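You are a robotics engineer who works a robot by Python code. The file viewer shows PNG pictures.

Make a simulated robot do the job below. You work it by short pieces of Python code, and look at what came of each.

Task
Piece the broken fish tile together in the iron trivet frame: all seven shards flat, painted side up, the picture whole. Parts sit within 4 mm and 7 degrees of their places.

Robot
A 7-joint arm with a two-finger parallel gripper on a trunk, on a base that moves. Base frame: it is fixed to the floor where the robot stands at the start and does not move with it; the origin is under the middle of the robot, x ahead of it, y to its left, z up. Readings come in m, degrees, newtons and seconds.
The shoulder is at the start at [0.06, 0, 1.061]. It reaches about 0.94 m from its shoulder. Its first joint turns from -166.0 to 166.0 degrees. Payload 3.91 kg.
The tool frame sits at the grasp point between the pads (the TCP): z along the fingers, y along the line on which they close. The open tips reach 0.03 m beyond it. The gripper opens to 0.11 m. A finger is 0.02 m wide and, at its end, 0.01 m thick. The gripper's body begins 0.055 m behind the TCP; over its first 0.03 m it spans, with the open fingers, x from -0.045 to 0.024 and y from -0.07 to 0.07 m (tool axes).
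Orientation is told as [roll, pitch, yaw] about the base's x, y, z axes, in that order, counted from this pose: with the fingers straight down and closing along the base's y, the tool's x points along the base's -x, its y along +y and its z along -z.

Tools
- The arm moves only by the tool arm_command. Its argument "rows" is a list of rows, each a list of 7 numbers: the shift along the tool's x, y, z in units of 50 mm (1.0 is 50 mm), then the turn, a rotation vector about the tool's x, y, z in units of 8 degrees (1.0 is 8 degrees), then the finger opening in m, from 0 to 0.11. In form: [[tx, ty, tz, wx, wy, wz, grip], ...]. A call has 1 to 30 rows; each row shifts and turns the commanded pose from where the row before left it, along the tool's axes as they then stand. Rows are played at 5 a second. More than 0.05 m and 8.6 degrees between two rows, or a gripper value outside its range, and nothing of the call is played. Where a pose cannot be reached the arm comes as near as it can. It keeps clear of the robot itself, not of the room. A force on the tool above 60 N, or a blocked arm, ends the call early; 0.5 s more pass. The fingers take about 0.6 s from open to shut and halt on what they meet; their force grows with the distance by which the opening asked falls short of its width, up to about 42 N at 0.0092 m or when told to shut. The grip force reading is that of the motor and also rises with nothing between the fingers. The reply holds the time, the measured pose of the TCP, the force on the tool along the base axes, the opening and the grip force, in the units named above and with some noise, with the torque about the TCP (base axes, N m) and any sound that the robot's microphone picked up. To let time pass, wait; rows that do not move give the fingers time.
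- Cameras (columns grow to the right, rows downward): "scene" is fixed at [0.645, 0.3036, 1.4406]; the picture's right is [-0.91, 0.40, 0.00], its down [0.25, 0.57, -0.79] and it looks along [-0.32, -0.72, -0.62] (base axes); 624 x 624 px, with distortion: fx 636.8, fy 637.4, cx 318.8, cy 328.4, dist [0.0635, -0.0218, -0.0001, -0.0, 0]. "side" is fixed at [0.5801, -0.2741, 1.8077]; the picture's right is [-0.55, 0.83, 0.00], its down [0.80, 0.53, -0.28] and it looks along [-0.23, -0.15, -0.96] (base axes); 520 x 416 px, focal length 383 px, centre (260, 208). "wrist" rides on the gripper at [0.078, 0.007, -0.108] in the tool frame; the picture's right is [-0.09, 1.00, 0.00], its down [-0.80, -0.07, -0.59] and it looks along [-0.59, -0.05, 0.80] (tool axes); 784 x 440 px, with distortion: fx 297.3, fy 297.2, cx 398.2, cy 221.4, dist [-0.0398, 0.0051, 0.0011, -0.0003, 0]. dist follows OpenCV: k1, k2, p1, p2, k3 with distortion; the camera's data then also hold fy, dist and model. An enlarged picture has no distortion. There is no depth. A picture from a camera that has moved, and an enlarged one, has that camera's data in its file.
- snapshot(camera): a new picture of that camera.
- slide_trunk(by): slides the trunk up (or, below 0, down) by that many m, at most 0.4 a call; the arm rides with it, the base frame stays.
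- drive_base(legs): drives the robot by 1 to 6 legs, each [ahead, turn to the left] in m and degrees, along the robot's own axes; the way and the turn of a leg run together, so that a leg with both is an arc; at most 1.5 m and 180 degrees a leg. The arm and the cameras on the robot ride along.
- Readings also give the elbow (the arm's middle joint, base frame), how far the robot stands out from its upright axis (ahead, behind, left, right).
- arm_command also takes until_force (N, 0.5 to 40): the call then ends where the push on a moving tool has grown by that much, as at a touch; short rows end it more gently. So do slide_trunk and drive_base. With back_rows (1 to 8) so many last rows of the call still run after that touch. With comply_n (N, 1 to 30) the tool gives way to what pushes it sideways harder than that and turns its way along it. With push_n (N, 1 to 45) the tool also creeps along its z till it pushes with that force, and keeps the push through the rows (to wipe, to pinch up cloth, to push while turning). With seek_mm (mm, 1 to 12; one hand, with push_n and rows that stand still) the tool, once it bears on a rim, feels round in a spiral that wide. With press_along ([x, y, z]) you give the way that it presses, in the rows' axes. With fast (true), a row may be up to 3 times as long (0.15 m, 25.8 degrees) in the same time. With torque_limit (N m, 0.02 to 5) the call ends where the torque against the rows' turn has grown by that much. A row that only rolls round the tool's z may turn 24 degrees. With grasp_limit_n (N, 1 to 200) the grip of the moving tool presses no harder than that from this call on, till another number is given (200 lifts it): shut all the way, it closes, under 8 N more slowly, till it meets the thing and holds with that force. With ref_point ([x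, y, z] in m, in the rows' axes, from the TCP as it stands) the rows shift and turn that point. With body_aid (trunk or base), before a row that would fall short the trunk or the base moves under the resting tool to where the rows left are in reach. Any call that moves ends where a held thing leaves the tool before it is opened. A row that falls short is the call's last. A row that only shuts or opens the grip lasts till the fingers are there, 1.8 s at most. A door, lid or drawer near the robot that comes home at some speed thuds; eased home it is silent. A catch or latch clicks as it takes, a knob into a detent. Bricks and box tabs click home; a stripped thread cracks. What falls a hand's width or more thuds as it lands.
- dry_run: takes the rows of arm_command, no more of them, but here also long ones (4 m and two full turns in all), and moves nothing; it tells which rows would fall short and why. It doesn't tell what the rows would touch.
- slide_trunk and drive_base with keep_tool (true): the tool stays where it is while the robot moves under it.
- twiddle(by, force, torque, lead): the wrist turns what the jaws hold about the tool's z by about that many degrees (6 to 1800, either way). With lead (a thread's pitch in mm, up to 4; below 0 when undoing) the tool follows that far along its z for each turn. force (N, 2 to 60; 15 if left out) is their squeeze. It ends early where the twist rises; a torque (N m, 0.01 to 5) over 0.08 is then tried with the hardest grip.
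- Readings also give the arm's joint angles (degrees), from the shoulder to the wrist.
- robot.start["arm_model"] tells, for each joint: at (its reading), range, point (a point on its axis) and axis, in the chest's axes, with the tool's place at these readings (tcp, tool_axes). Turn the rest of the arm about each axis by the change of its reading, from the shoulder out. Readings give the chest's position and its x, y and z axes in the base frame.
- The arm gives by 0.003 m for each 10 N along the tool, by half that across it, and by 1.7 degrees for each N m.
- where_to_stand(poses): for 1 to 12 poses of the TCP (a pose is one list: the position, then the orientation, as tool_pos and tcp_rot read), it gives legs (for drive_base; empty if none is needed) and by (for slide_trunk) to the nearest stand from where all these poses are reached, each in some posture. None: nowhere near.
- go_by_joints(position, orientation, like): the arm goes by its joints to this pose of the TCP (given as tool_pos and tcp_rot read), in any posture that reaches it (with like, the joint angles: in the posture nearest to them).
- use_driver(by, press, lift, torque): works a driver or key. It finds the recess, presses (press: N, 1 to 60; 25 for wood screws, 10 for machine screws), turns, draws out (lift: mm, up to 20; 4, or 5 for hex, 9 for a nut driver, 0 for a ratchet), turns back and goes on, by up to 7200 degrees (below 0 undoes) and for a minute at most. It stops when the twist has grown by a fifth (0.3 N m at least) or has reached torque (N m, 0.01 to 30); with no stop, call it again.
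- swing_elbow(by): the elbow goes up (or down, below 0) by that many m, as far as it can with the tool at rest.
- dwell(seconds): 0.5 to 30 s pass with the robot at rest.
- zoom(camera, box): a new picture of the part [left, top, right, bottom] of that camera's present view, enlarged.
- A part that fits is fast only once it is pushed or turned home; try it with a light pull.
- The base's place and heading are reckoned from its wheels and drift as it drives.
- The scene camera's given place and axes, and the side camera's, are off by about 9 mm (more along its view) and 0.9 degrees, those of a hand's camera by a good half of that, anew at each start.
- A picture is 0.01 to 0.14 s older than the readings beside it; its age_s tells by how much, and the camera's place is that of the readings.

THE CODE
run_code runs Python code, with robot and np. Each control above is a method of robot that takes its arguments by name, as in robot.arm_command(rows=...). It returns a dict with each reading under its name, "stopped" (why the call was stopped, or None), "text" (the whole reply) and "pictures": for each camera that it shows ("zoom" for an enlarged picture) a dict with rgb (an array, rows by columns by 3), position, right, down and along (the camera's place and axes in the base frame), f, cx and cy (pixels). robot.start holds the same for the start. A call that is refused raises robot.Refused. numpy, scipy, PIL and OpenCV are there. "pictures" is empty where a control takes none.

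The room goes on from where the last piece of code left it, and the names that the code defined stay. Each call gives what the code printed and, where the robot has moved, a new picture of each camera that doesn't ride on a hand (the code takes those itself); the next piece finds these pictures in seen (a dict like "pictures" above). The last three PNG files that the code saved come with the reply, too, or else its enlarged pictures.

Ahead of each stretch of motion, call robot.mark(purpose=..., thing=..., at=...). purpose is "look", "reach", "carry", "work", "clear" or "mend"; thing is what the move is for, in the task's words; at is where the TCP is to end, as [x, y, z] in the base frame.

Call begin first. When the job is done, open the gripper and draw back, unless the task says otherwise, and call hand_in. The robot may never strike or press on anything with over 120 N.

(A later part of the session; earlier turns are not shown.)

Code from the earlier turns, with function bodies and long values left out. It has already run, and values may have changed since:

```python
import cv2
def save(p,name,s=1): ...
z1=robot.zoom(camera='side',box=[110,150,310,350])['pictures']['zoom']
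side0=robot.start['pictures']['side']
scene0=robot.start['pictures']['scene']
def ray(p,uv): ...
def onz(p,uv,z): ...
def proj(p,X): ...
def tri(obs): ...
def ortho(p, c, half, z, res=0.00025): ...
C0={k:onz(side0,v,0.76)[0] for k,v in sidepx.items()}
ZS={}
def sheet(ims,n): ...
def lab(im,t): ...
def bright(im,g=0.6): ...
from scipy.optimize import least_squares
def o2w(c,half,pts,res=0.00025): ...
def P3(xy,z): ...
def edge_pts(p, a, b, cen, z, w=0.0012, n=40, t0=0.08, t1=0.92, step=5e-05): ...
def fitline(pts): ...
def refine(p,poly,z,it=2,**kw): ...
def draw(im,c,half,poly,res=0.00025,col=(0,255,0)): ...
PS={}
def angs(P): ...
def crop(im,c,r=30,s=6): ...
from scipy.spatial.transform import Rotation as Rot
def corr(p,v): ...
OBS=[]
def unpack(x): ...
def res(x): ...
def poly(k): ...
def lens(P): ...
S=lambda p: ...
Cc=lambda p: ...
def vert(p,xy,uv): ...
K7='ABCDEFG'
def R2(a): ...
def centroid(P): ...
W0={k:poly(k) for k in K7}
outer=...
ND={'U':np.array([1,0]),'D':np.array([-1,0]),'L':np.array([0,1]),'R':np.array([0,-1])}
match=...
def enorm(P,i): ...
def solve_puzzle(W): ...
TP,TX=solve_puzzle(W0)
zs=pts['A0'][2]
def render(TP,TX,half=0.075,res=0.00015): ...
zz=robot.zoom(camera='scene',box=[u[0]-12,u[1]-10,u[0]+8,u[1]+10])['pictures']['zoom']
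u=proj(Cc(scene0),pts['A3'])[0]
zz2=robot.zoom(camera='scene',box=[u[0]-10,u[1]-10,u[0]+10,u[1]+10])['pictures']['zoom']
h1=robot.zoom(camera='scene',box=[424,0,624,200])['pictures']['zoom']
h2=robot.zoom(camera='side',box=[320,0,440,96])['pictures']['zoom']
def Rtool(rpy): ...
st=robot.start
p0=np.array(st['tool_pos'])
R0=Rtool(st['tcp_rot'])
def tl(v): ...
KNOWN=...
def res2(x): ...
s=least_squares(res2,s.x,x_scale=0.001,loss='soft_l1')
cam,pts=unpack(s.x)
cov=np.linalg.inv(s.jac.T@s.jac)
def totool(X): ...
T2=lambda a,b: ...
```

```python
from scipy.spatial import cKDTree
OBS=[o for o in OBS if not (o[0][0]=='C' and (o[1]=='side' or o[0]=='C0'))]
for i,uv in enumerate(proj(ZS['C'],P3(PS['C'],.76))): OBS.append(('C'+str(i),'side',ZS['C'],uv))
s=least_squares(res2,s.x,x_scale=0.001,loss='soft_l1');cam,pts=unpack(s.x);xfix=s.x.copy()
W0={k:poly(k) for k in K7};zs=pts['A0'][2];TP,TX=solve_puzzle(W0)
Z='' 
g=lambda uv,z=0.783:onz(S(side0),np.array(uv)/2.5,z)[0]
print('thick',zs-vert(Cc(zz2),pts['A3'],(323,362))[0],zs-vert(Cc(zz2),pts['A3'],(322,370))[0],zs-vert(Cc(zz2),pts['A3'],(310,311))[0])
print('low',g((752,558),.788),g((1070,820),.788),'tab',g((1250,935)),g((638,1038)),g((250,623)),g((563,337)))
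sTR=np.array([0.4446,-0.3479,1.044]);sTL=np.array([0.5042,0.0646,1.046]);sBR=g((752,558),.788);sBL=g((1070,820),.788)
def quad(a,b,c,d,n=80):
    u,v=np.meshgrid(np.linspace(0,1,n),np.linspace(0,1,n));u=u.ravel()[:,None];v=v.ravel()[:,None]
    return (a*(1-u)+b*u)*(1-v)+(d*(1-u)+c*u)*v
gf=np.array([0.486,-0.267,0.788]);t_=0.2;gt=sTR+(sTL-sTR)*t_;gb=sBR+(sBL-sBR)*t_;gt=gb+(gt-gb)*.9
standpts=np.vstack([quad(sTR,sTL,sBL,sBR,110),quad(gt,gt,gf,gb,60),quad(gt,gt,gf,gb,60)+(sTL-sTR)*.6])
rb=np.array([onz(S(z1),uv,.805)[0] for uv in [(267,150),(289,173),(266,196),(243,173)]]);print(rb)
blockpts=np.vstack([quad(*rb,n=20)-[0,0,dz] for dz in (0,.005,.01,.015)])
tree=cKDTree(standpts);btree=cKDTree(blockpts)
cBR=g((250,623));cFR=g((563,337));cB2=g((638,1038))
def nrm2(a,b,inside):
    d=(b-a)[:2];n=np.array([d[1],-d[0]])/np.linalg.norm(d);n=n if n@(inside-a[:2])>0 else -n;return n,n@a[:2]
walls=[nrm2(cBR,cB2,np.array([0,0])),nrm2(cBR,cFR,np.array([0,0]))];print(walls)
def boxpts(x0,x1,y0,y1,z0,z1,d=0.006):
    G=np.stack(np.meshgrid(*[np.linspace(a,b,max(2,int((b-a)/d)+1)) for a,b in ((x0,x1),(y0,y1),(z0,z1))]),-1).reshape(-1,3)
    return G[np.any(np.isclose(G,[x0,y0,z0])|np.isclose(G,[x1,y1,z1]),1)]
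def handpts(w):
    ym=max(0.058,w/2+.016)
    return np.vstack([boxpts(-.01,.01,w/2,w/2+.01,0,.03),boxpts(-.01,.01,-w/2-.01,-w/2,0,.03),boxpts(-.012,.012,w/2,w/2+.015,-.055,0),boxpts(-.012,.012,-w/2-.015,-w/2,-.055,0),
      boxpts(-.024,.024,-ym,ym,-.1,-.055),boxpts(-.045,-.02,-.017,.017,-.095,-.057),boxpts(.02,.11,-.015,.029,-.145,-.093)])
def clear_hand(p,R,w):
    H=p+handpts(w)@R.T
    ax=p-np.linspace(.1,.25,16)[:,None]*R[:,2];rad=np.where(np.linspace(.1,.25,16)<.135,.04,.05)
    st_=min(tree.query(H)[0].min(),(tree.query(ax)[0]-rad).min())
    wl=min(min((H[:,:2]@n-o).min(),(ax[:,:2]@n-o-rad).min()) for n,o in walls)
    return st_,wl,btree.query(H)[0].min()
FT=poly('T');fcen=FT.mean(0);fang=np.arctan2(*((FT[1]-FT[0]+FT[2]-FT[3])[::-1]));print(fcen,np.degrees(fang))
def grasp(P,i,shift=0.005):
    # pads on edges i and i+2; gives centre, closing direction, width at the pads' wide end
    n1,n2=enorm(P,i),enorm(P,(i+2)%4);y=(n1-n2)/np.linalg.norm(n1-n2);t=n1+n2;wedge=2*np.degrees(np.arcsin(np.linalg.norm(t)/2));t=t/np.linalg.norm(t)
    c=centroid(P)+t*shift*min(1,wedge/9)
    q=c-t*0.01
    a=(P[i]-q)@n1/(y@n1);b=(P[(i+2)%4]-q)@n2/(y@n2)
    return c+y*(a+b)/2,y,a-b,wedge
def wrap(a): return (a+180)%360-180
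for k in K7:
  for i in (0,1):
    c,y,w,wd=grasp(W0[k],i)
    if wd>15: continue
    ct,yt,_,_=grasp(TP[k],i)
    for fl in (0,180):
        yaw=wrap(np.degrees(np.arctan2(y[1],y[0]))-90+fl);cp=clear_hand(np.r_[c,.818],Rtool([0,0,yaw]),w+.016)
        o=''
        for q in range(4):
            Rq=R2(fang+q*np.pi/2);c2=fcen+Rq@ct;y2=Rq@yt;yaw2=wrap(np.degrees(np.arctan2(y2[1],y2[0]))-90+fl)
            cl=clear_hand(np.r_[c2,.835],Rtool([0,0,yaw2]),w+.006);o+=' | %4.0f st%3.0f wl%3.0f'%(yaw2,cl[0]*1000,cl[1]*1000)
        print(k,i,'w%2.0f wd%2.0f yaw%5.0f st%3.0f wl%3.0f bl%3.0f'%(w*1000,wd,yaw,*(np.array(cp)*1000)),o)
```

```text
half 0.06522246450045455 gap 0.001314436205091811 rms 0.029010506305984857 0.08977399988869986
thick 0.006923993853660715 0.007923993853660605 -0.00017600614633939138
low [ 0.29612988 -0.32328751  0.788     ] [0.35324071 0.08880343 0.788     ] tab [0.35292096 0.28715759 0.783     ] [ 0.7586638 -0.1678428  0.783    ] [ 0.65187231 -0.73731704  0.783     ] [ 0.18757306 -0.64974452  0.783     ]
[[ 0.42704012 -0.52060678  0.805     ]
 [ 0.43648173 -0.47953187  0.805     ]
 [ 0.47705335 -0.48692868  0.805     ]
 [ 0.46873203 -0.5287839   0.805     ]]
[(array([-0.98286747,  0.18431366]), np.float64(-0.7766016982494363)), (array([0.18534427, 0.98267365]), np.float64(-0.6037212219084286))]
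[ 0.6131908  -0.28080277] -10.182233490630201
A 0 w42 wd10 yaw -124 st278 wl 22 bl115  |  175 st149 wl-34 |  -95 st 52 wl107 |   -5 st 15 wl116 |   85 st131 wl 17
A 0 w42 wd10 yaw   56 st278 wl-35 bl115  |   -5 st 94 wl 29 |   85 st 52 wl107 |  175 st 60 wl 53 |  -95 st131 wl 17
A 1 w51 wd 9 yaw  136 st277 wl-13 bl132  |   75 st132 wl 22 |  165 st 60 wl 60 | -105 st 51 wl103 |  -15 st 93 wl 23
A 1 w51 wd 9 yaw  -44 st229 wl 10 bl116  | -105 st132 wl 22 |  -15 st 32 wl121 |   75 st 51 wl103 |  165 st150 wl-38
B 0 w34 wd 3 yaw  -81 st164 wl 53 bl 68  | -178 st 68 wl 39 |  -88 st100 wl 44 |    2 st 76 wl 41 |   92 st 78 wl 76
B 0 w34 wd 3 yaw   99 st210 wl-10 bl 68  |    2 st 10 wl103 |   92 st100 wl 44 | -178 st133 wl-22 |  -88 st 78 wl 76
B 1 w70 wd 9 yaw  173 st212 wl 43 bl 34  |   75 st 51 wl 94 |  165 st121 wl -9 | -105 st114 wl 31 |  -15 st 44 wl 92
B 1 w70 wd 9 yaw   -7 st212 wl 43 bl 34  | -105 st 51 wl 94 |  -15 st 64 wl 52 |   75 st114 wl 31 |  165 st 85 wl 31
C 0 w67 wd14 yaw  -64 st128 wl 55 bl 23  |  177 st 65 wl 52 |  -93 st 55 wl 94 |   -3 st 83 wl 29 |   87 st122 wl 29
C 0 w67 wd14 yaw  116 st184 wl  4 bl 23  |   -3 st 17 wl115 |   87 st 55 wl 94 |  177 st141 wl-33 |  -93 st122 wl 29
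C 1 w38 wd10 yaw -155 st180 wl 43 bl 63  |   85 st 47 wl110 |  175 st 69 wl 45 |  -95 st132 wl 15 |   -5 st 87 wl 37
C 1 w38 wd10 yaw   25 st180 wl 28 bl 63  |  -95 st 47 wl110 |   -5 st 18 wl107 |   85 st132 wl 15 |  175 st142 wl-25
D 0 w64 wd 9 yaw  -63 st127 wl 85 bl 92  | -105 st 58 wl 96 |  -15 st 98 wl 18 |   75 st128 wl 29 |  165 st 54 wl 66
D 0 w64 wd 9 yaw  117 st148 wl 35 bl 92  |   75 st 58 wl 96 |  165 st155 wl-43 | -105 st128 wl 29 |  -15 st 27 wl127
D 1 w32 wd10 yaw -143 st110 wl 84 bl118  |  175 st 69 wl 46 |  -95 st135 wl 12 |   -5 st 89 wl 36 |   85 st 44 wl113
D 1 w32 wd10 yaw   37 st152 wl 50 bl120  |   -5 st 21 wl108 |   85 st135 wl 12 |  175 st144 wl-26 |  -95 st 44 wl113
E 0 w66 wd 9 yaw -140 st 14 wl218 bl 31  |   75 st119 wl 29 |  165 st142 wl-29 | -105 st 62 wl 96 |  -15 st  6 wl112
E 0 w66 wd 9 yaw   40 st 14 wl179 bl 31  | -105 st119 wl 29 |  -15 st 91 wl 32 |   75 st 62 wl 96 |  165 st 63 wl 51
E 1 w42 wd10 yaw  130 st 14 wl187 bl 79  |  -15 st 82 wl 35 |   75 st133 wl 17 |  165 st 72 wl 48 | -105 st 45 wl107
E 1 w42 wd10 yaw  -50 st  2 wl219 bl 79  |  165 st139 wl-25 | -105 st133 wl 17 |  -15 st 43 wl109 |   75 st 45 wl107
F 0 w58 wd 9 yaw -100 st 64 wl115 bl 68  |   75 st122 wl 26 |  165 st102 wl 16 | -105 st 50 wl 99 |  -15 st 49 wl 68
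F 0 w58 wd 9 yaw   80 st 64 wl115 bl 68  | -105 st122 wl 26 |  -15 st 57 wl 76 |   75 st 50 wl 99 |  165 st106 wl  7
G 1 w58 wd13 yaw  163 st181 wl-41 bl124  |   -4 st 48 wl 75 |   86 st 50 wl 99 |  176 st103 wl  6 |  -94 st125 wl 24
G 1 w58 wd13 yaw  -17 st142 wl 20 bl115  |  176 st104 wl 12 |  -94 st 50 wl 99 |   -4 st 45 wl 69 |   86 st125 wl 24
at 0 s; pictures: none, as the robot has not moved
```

```python
from scipy.interpolate import CubicSpline, PchipInterpolator
LAST=robot.start
def upd(r):
    global LAST
    if 'tool_pos' in r: LAST=r
    return r
def pose(r=None):
    r=r or LAST; return np.array(r['tool_pos'],float),Rtool(r['tcp_rot'])
def yaw_of(R): M=R@np.diag([-1.,1,-1]); return np.degrees(np.arctan2(M[1,0],M[0,0]))
def show(r):
    print('t',r['time_s'],'pos',r['tool_pos'],'rot',r['tcp_rot'],'F',r['wrist_force'],'w',r['gripper_width'],'ff',r['finger_force'],'stop',r['stopped'])
    print('  q',r['joint angles'],'elbow',r['elbow'],'trunk',r['trunk travel left (down, up)'])
def to_rows(path,start=None):
    p,R=start or pose();rows=[]
    for p2,R2_,gr in path:
        rows.append([float(v) for v in np.r_[R.T@(p2-p)/.05,np.degrees(Rot.from_matrix(R.T@R2_).as_rotvec())/8,gr]]);p,R=p2,R2_
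    return rows
def plan(wps,grip,vmax=0.042,wmax=7.8,acc=0.011,start=None,g0=None,blend=0.05,vend=0.0):
    """wps: [x,y,z,yaw] (yaw not wrapped); corners rounded; grip: end opening. Gives a list of (p,R,grip)."""
    p,R=start or pose();y0=yaw_of(R);W=np.array([np.r_[p,y0]]+[list(w) for w in wps],float)
    W[0,3]+=360*np.round((W[1,3]-y0)/360)
    kk=vmax/wmax;U=W*[1,1,1,kk]
    nm=lambda d:np.maximum(np.linalg.norm(d[...,:3],axis=-1),abs(d[...,3]))
    bl=np.broadcast_to(blend,(max(1,len(U)-2),))
    P=[U[0]]
    for i in range(1,len(U)-1):
        la,lb=nm(U[i]-U[i-1]),nm(U[i+1]-U[i]);ra=min(bl[i-1],la*(.5 if i>1 else .8));rb_=min(bl[i-1],lb*(.5 if i<len(U)-2 else .8))
        a=U[i]+(U[i-1]-U[i])*ra/la;b=U[i]+(U[i+1]-U[i])*rb_/lb
        for t in np.linspace(0,1,25): P.append((1-t)**2*a+2*t*(1-t)*U[i]+t*t*b)
    P.append(U[-1]);P=np.array(P);sL=np.r_[0,np.cumsum(nm(np.diff(P,axis=0))+1e-9)];L=sL[-1]
    for n in range(1,200):
        i=np.arange(n);v=np.minimum(np.minimum((i+.6)*acc,vend+(n-i-.4)*acc),vmax)
        if v.sum()>=L: break
    sk=np.cumsum(v)*L/v.sum();Q=np.stack([np.interp(sk,sL,P[:,j]) for j in range(4)],1)/[1,1,1,kk]
    tilt=Rot.from_matrix(R@Rtool([0,0,y0]).T).as_rotvec()
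    out=[]
    for j,q in enumerate(Q):
        f=sk[j]/L
        gr=grip if g0 is None else g0+(grip-g0)*min(1,f/0.7)
        out.append((q[:3],Rot.from_rotvec(tilt*(1-f)).as_matrix()@Rtool([0,0,q[3]]),float(gr)))
    return out
def check(path,w=None):
    c=np.array([clear_hand(p,R,w or max(gr,.03)) for p,R,gr in path]);print(len(path),'rows; least clearance stand/wall/block mm',(c.min(0)*1000).round(0),'at rows',c.argmin(0))
def run(path,**kw):
    r=upd(robot.arm_command(rows=to_rows(path),**kw));show(r);return r
cD,yD,wD,_=grasp(W0['D'],0);print(cD,wD)
path=plan([[0.29,-0.51,1.0,-63]],0.084,g0=.11);check(path)
print(robot.dry_run(rows=to_rows(path))['text'])
print(onz(w,[(563,147),(600,128),(345,128),(345,210),(525,225)],0))
```

```text
[ 0.28183966 -0.52556023] 0.06394423618397921
14 rows; least clearance stand/wall/block mm [151. 102. 188.] at rows [13 13 13]
every row is in reach
Traceback (most recent call last):
  File "code12", line 50, in <module>
    print(onz(w,[(563,147),(600,128),(345,128),(345,210),(525,225)],0))
          ~~~^^^^^^^^^^^^^^^^^^^^^^^^^^^^^^^^^^^^^^^^^^^^^^^^^^^^^^^^^
  File "code2", line 14, in onz
    d=ray(p,uv); t=(z-p['position'][2])/d[:,2]
  File "code2", line 5, in ray
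    fx=p['f'];fy=p.get('fy',fx)
       ~^^^^^
IndexError: invalid index to scalar variable.
at 0 s; pictures: scene, side
```

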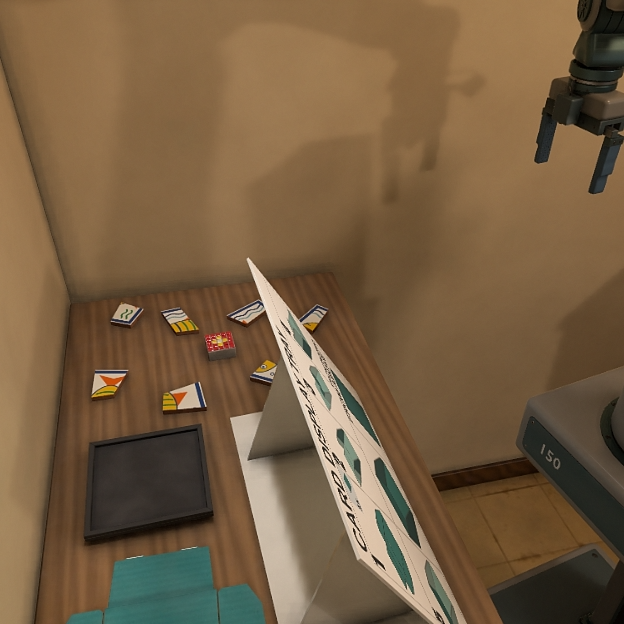

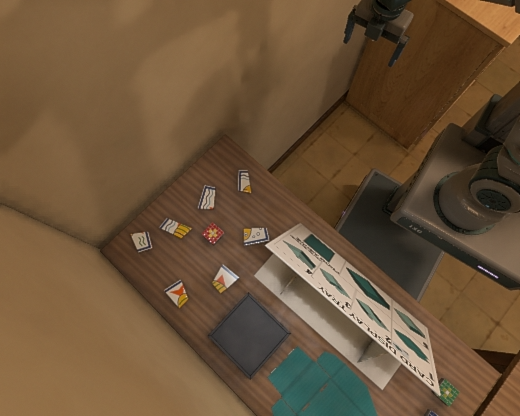

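```python
w0=robot.start['pictures']['wrist']
print(onz(w0,[(563,147),(600,128),(345,128),(345,210),(525,225)],0))
robot.mark(purpose='reach',thing='shard with the fish mouth',at=[0.29,-0.51,1.0])
r=run(path)
print(r['text'])
w1=robot.snapshot(camera='wrist')['pictures']['wrist'];save(w1,'a.png',1.5)
```

```text
[[ 0.37697855  0.25423581  0.        ]
 [ 0.30517137  0.38799341  0.        ]
 [ 0.22194078 -0.63905709  0.        ]
 [ 0.61430582 -0.71542604  0.        ]
 [ 0.78097289  0.15981131  0.        ]]
t 3.3 pos [0.2893, -0.5069, 1.0002] rot [-0.1, 0.0, -62.7] F [0.1, 0.5, 0.2] w 0.084 ff 0.1 stop None
  q [54.7, 34.2, -15.9, 88.4, 10.2, 58.9, -10.5] elbow [0.1921, -0.2056, 1.3579] trunk [-0.506, 0.104]
time_s: 3.3
tool_pos: [0.2893, -0.5069, 1.0002]
tcp_rot: [-0.1, 0.0, -62.7]
wrist_force: [0.1, 0.5, 0.2]
torque: [-0.05, -0.03, -0.05]
gripper_width: 0.084
finger_force: 0.1
joint angles: [54.7, 34.2, -15.9, 88.4, 10.2, 58.9, -10.5]
elbow: [0.1921, -0.2056, 1.3579]
joints allow a turn about the tool's z of: [220.0, -210.0]
trunk travel left (down, up): [-0.506, 0.104]
robot x, y, heading: [-0.0017, -0.001, 0.1]
stands out: [0.351, 0.25, 0.258, 0.561]
chest position: [0.0004, -0.0, 1.0616]
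chest axes: [[1.0, 0.0, -0.0001], [0.0, 1.0, 0.0003], [0.0001, -0.0003, 1.0]]
at 3 s; pictures: scene, side, a.png
```

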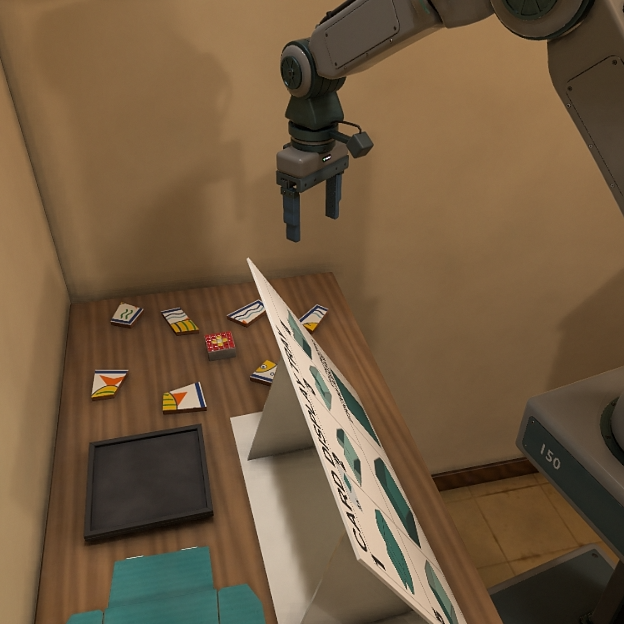

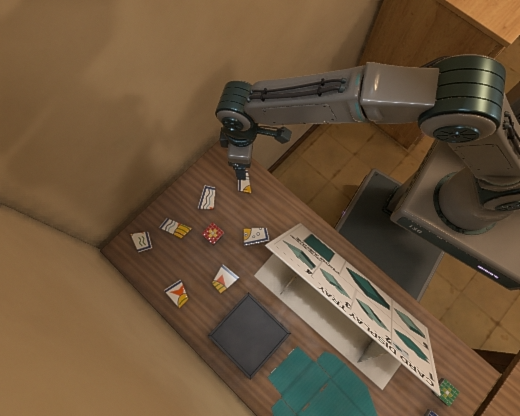

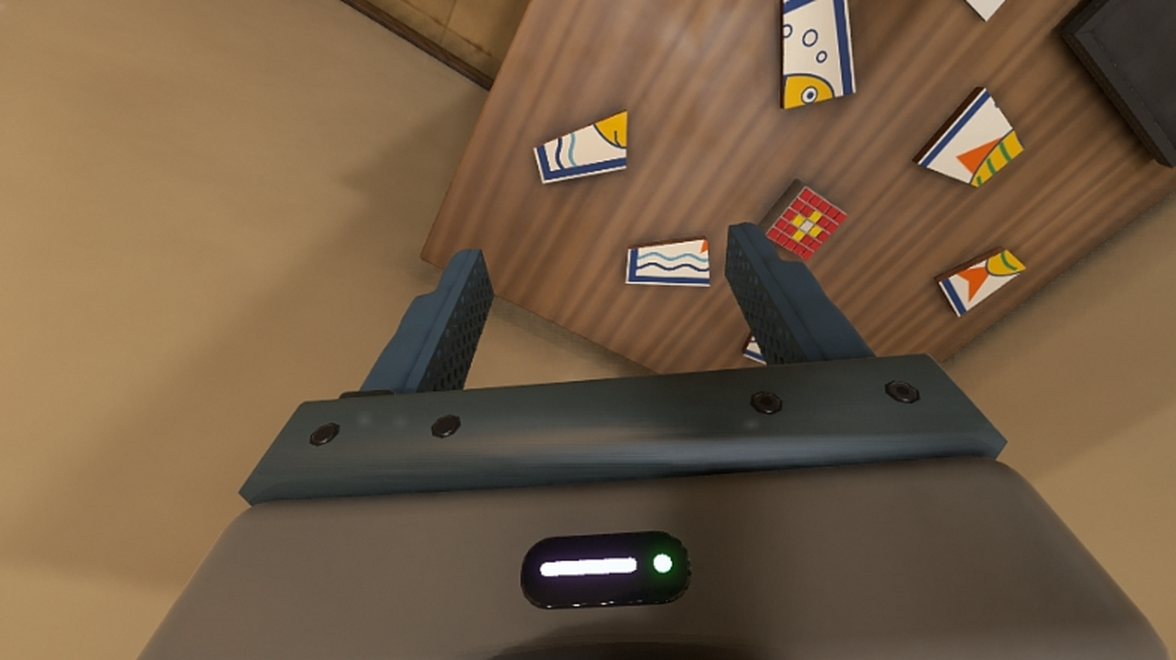

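```python
rr=[robot.snapshot(camera='wrist') for _ in range(4)]
print(rr[0].keys(), rr[0]['text'])
for a in rr: print(a.get('tool_pos'),a.get('tcp_rot'),a['pictures']['wrist']['position'],a['pictures']['wrist']['along'])
print(w1['position'],w1['along'])
def zoomat(camname,base,X,hw,fix=None):
    u=proj(fix(base) if fix else base,X).mean(0);H,Wd=base['rgb'].shape[:2];hh=hw*H/Wd
    x0=min(max(u[0]-hw,0),Wd-2*hw);y0=min(max(u[1]-hh,0),H-2*hh)
    return robot.zoom(camera=camname,box=[float(x0),float(y0),float(x0+2*hw),float(y0+2*hh)])['pictures']['zoom']
p1,R1=pose()
tipC=zoomat('scene',scene0,p1+R1@[0,0,.02],40,Cc);hd=zoomat('scene',scene0,p1+R1@[0.01,0,-.1],110,Cc)
tipW=robot.zoom(camera='wrist',box=[280,110,530,250])['pictures']['zoom']
save(bright(tipC['rgb']),'a.png',2);save(bright(hd['rgb']),'b.png',2);save(bright(tipW['rgb']),'c.png',2)
print({a:b for a,b in tipW.items() if a!='rgb'})
```

```text
dict_keys(['stopped', 'text', 'taken', 'pictures']) taken
None None [ 0.2611 -0.4375  1.1087] [ 0.2227 -0.5503 -0.8047]
None None [ 0.2611 -0.4375  1.1087] [ 0.2227 -0.5503 -0.8047]
None None [ 0.2611 -0.4375  1.1087] [ 0.2227 -0.5503 -0.8047]
None None [ 0.2611 -0.4375  1.1087] [ 0.2227 -0.5503 -0.8047]
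[ 0.2611 -0.4375  1.1087] [ 0.2227 -0.5503 -0.8047]
{'position': array([ 0.2611, -0.4375,  1.1087]), 'right': array([ 0.9257,  0.3783, -0.0027]), 'down': array([ 0.3059, -0.7443,  0.5937]), 'along': array([ 0.2227, -0.5503, -0.8047]), 'f': 919.8, 'cx': 370.1, 'cy': 352.1, 'age_s': 0.02}
at 3 s; pictures: a.png, b.png, c.png
```

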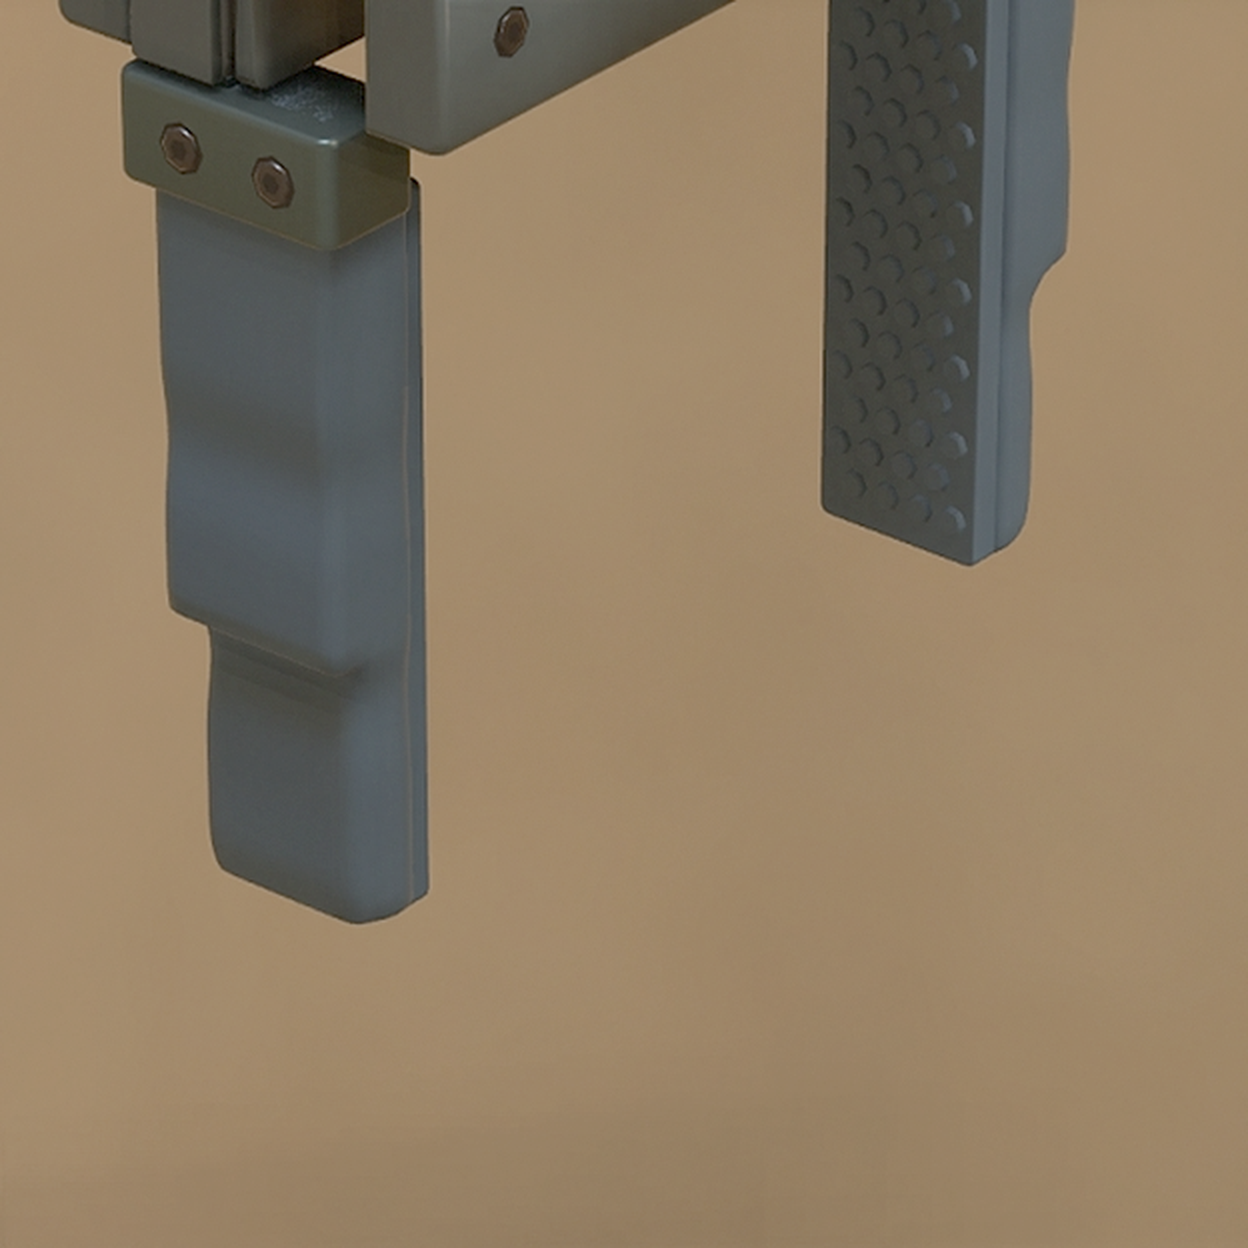

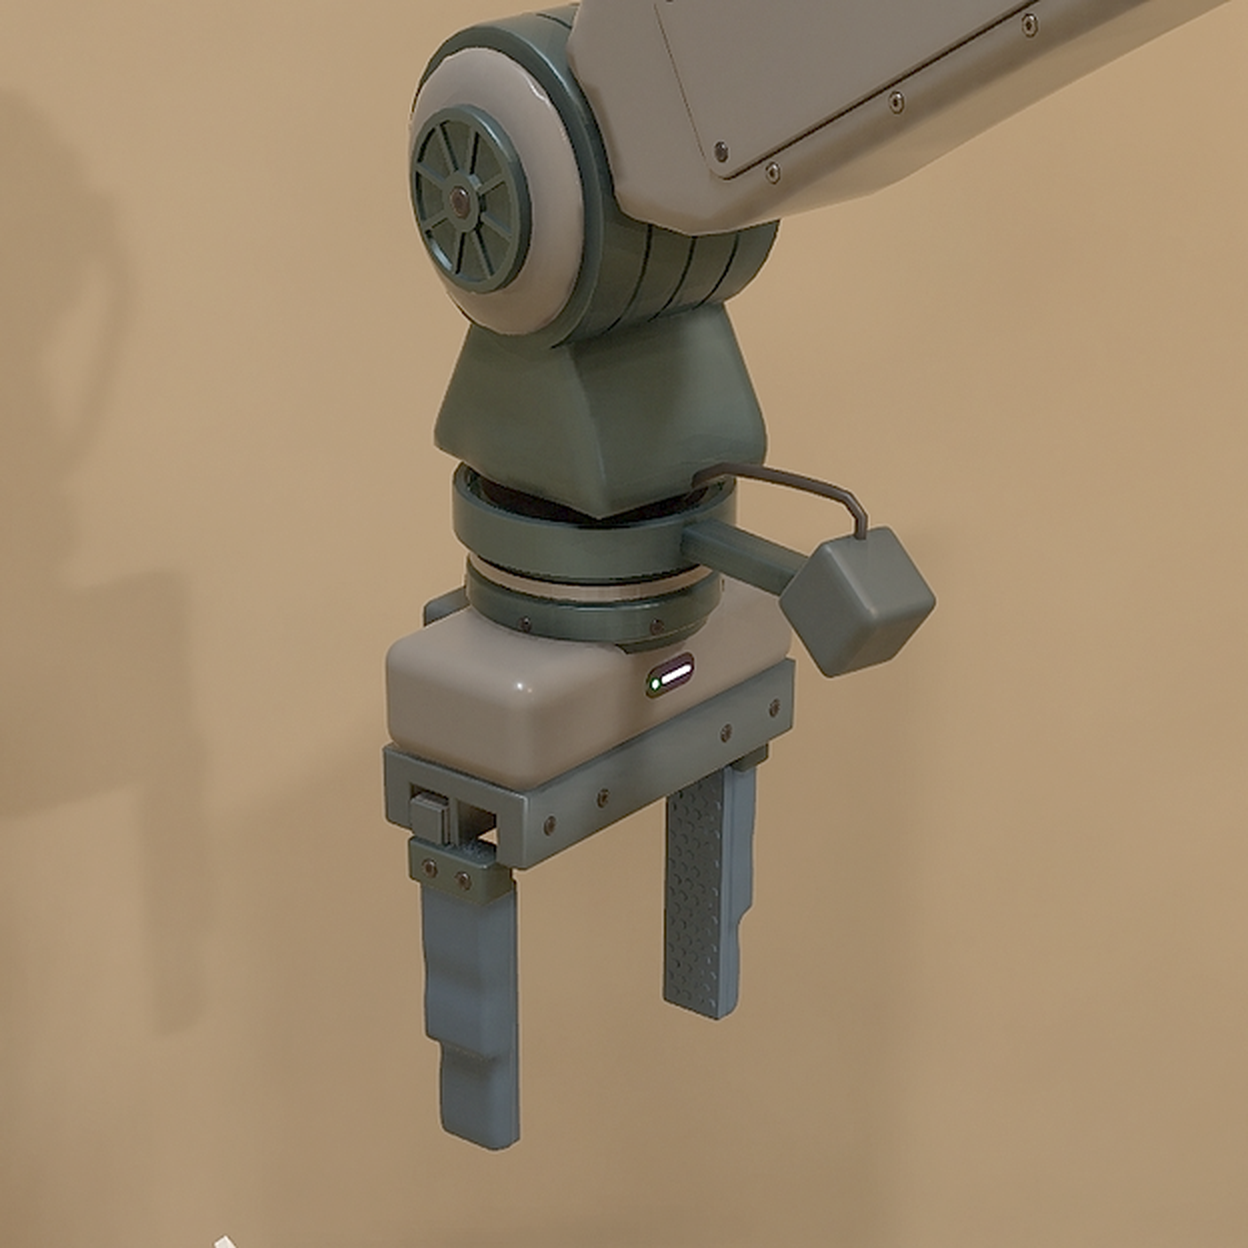

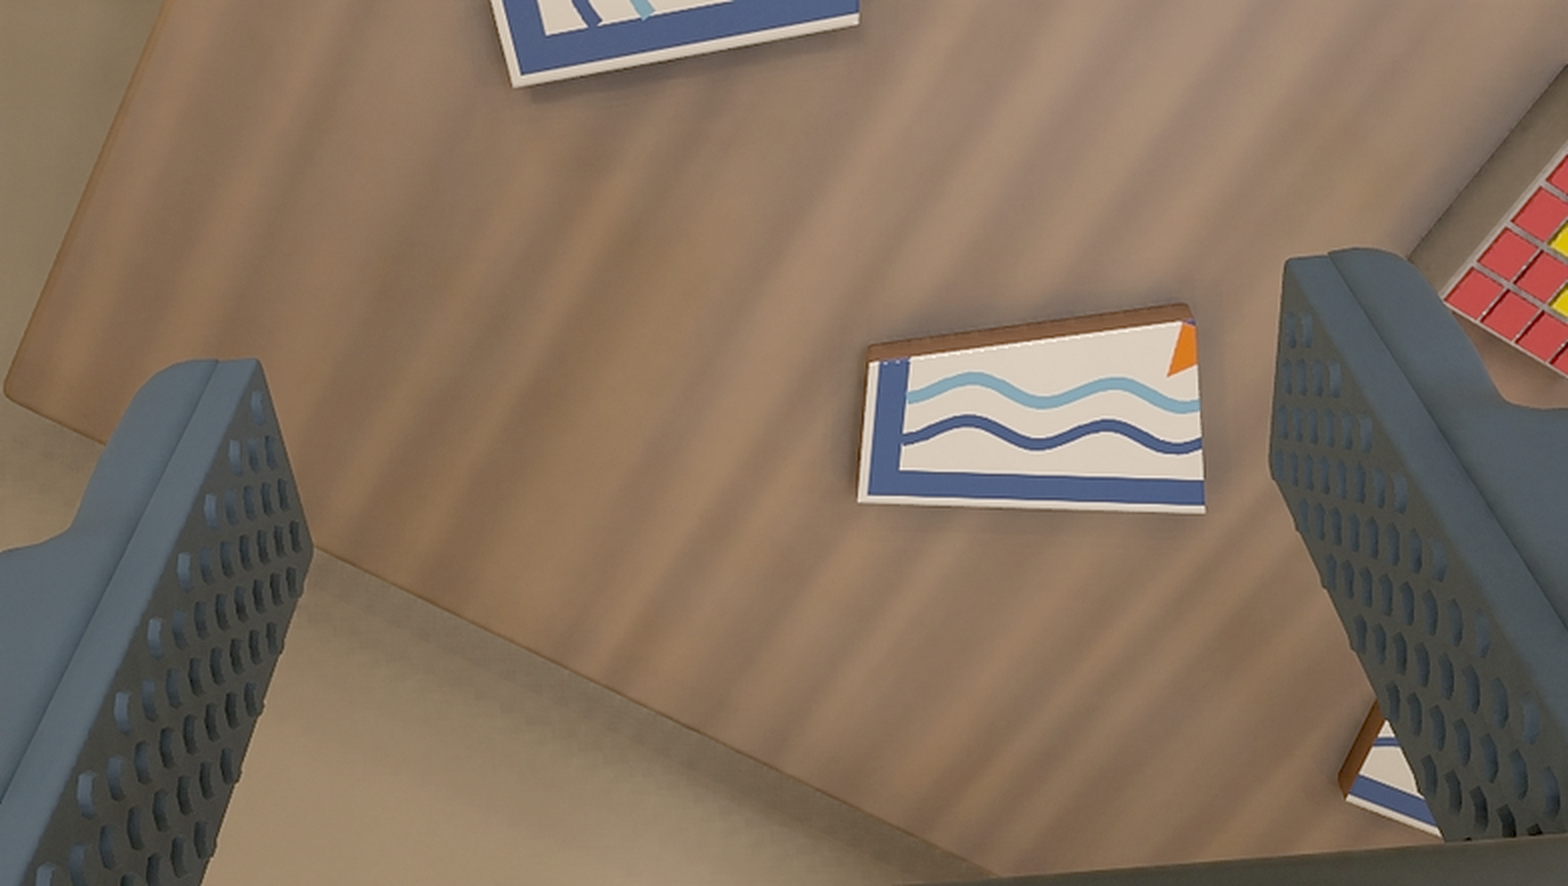

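```python
def camR(p):
    U,_,Vt=np.linalg.svd(np.c_[p['right'],p['down'],p['along']]);return U@Vt
def rel(r,p):
    pp,RR=pose(r);return (RR.T@(p['position']-pp)).round(4),(RR.T@camR(p)).T.round(4).tolist()
print(rel(robot.start,w0));print(rel(LAST,w1))
r=upd(robot.dwell(seconds=0.5));show(r)
w1b=robot.snapshot(camera='wrist')['pictures']['wrist'];print(w1b['position'],w1b['along'],w1b['right']);print(rel(r,w1b))
WZ1={k:zoomat('wrist',w1b,P3(W0[k],zs),70) for k in 'DCEFG'}
WZ1['T']=zoomat('wrist',w1b,pts['T0'],70)
tipW2=robot.zoom(camera='wrist',box=[280,110,530,250])['pictures']['zoom']
print(abs(tipW2['rgb'].astype(float)-tipW['rgb']).mean())
def drawp(p,X,col=(0,255,0),im=None):
    im=(p['rgb'] if im is None else im).copy();cv2.polylines(im,[np.round(proj(p,X)*16).astype(np.int32)],True,col,1,cv2.LINE_AA,4);return im
save(sheet([drawp(WZ1[k],P3(poly(k),pts[k+'0'][2])) for k in WZ1],2),'a.png')
```

```text
(array([ 0.0771,  0.0066, -0.1077]), [[-0.0864, 0.9963, 0.0016], [-0.8006, -0.0685, -0.5952], [-0.5929, -0.0527, 0.8036]])
(array([ 0.0746,  0.0066, -0.1085]), [[-0.0884, 0.9961, 0.0009], [-0.8017, -0.0706, -0.5936], [-0.5912, -0.0532, 0.8048]])
t 3.8 pos [0.289, -0.5066, 1.0005] rot [-0.1, 0.0, -62.7] F [-0.4, 0.1, 0.1] w 0.084 ff 0.1 stop None
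  q [54.7, 34.2, -15.8, 88.4, 10.2, 58.9, -10.6] elbow [0.1926, -0.2065, 1.3563] trunk [-0.506, 0.104]
[ 0.2606 -0.4371  1.1089] [ 0.224  -0.5506 -0.8042] [ 0.9253  0.3792 -0.0021]
(array([ 0.0748,  0.0065, -0.1084]), [[-0.0874, 0.9962, 0.0003], [-0.8012, -0.0701, -0.5943], [-0.592, -0.0522, 0.8043]])
7.926989757528293
at 4 s; pictures: scene, side, a.png
```

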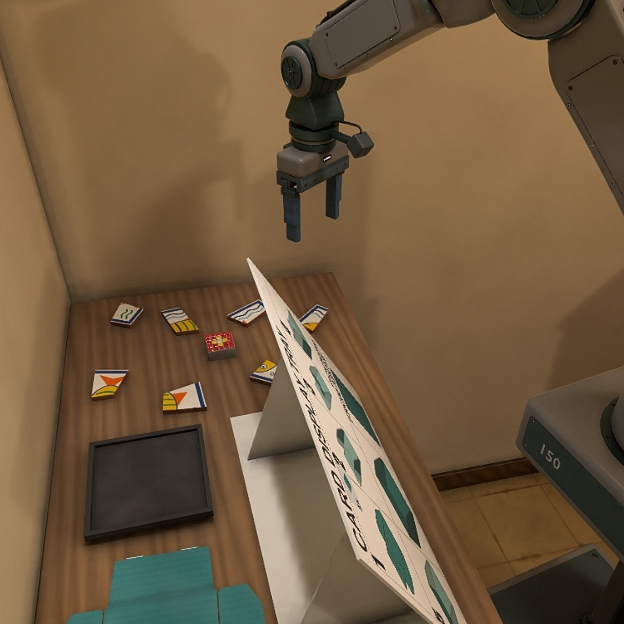

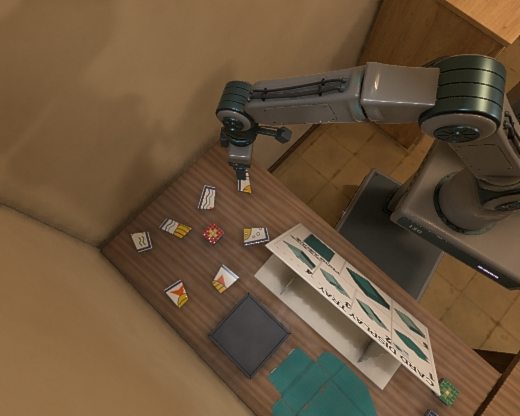

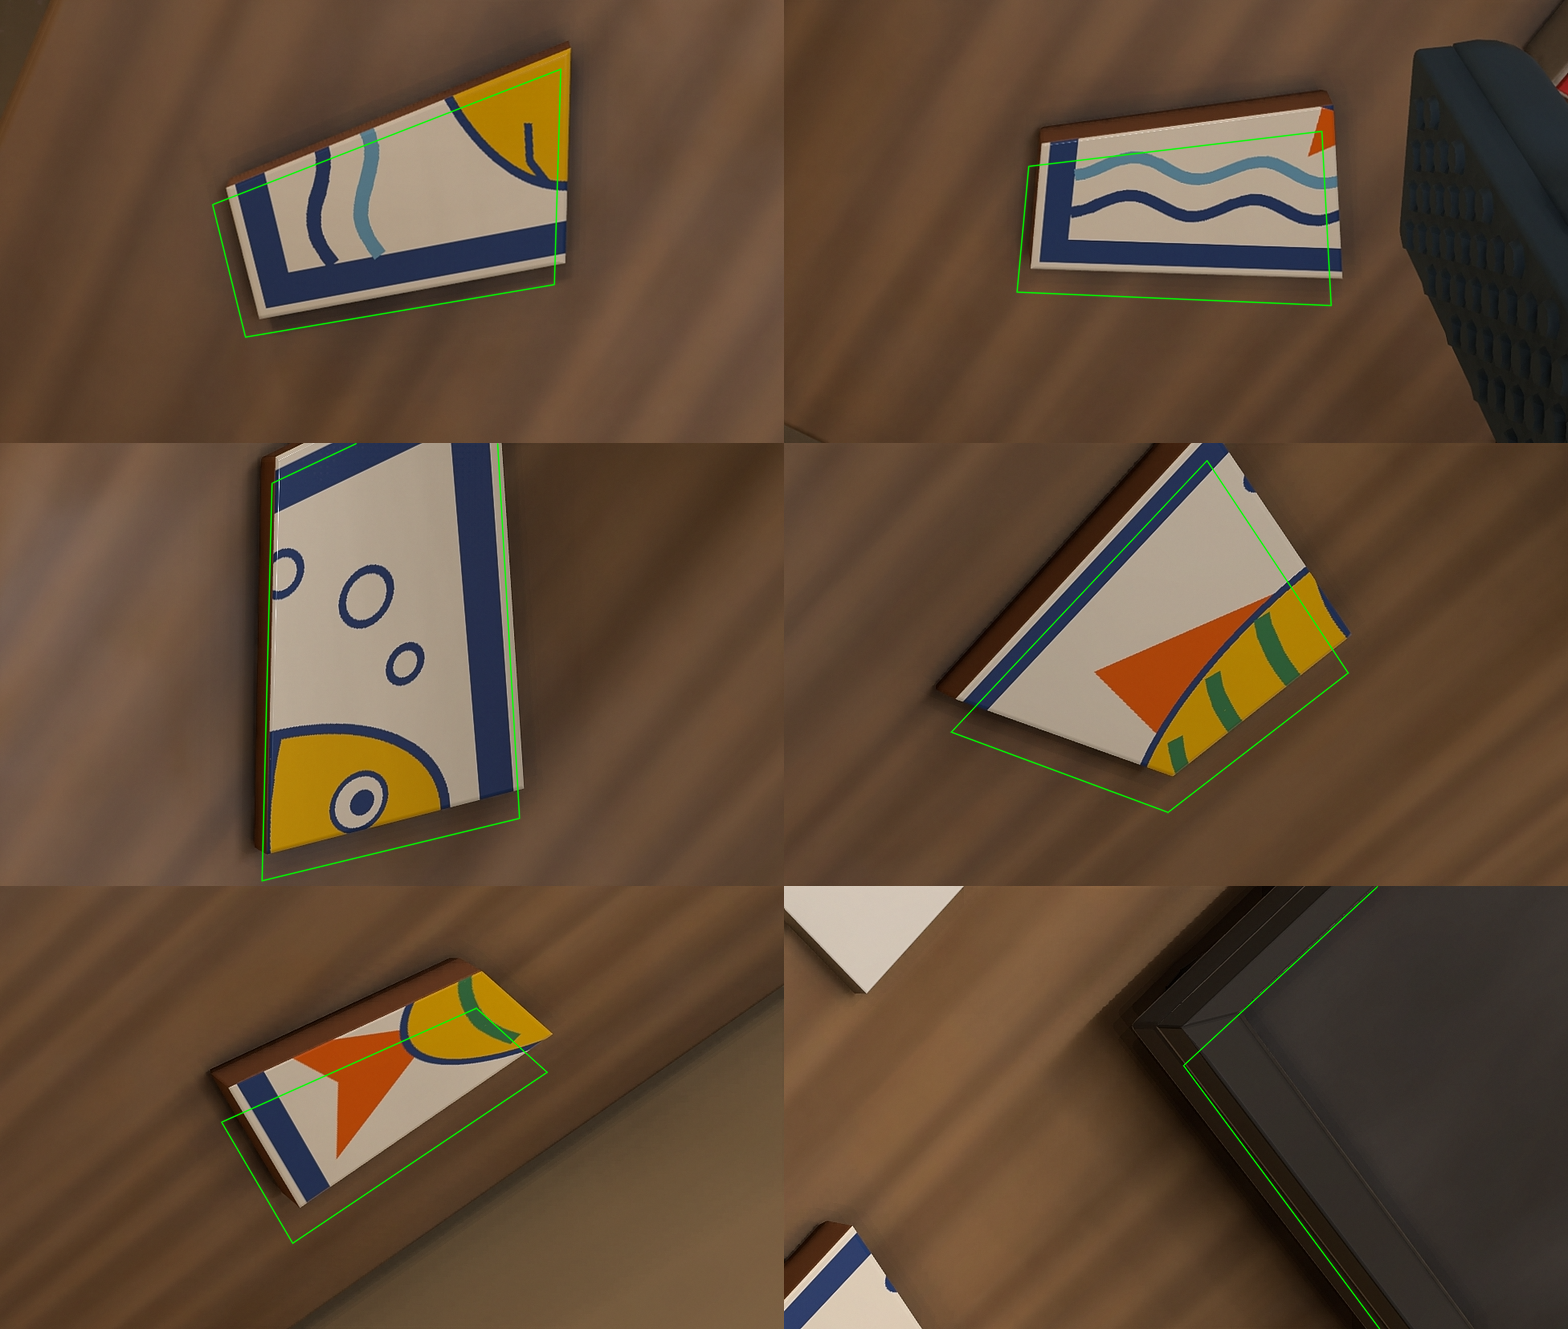

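```python
p1,R1=pose();ST1=LAST
fL=robot.zoom(camera='wrist',box=[280,152,380,208])['pictures']['zoom'];fR=robot.zoom(camera='wrist',box=[440,138,540,194])['pictures']['zoom']
tipC=zoomat('scene',scene0,p1+R1@[0,0,.02],40,Cc)
tipS=zoomat('side',side0,p1+R1@[0,0,-.03],45,S)
save(np.vstack([bright(fL['rgb']),bright(fR['rgb'])]),'a.png',1.5);save(bright(tipS['rgb']),'b.png',2)
save(np.hstack([crop(bright(tipC['rgb']),c,40,5) for c in [(205,440),(420,250),(490,270)]]),'c.png')
```

```text
at 4 s; pictures: a.png, b.png, c.png
```

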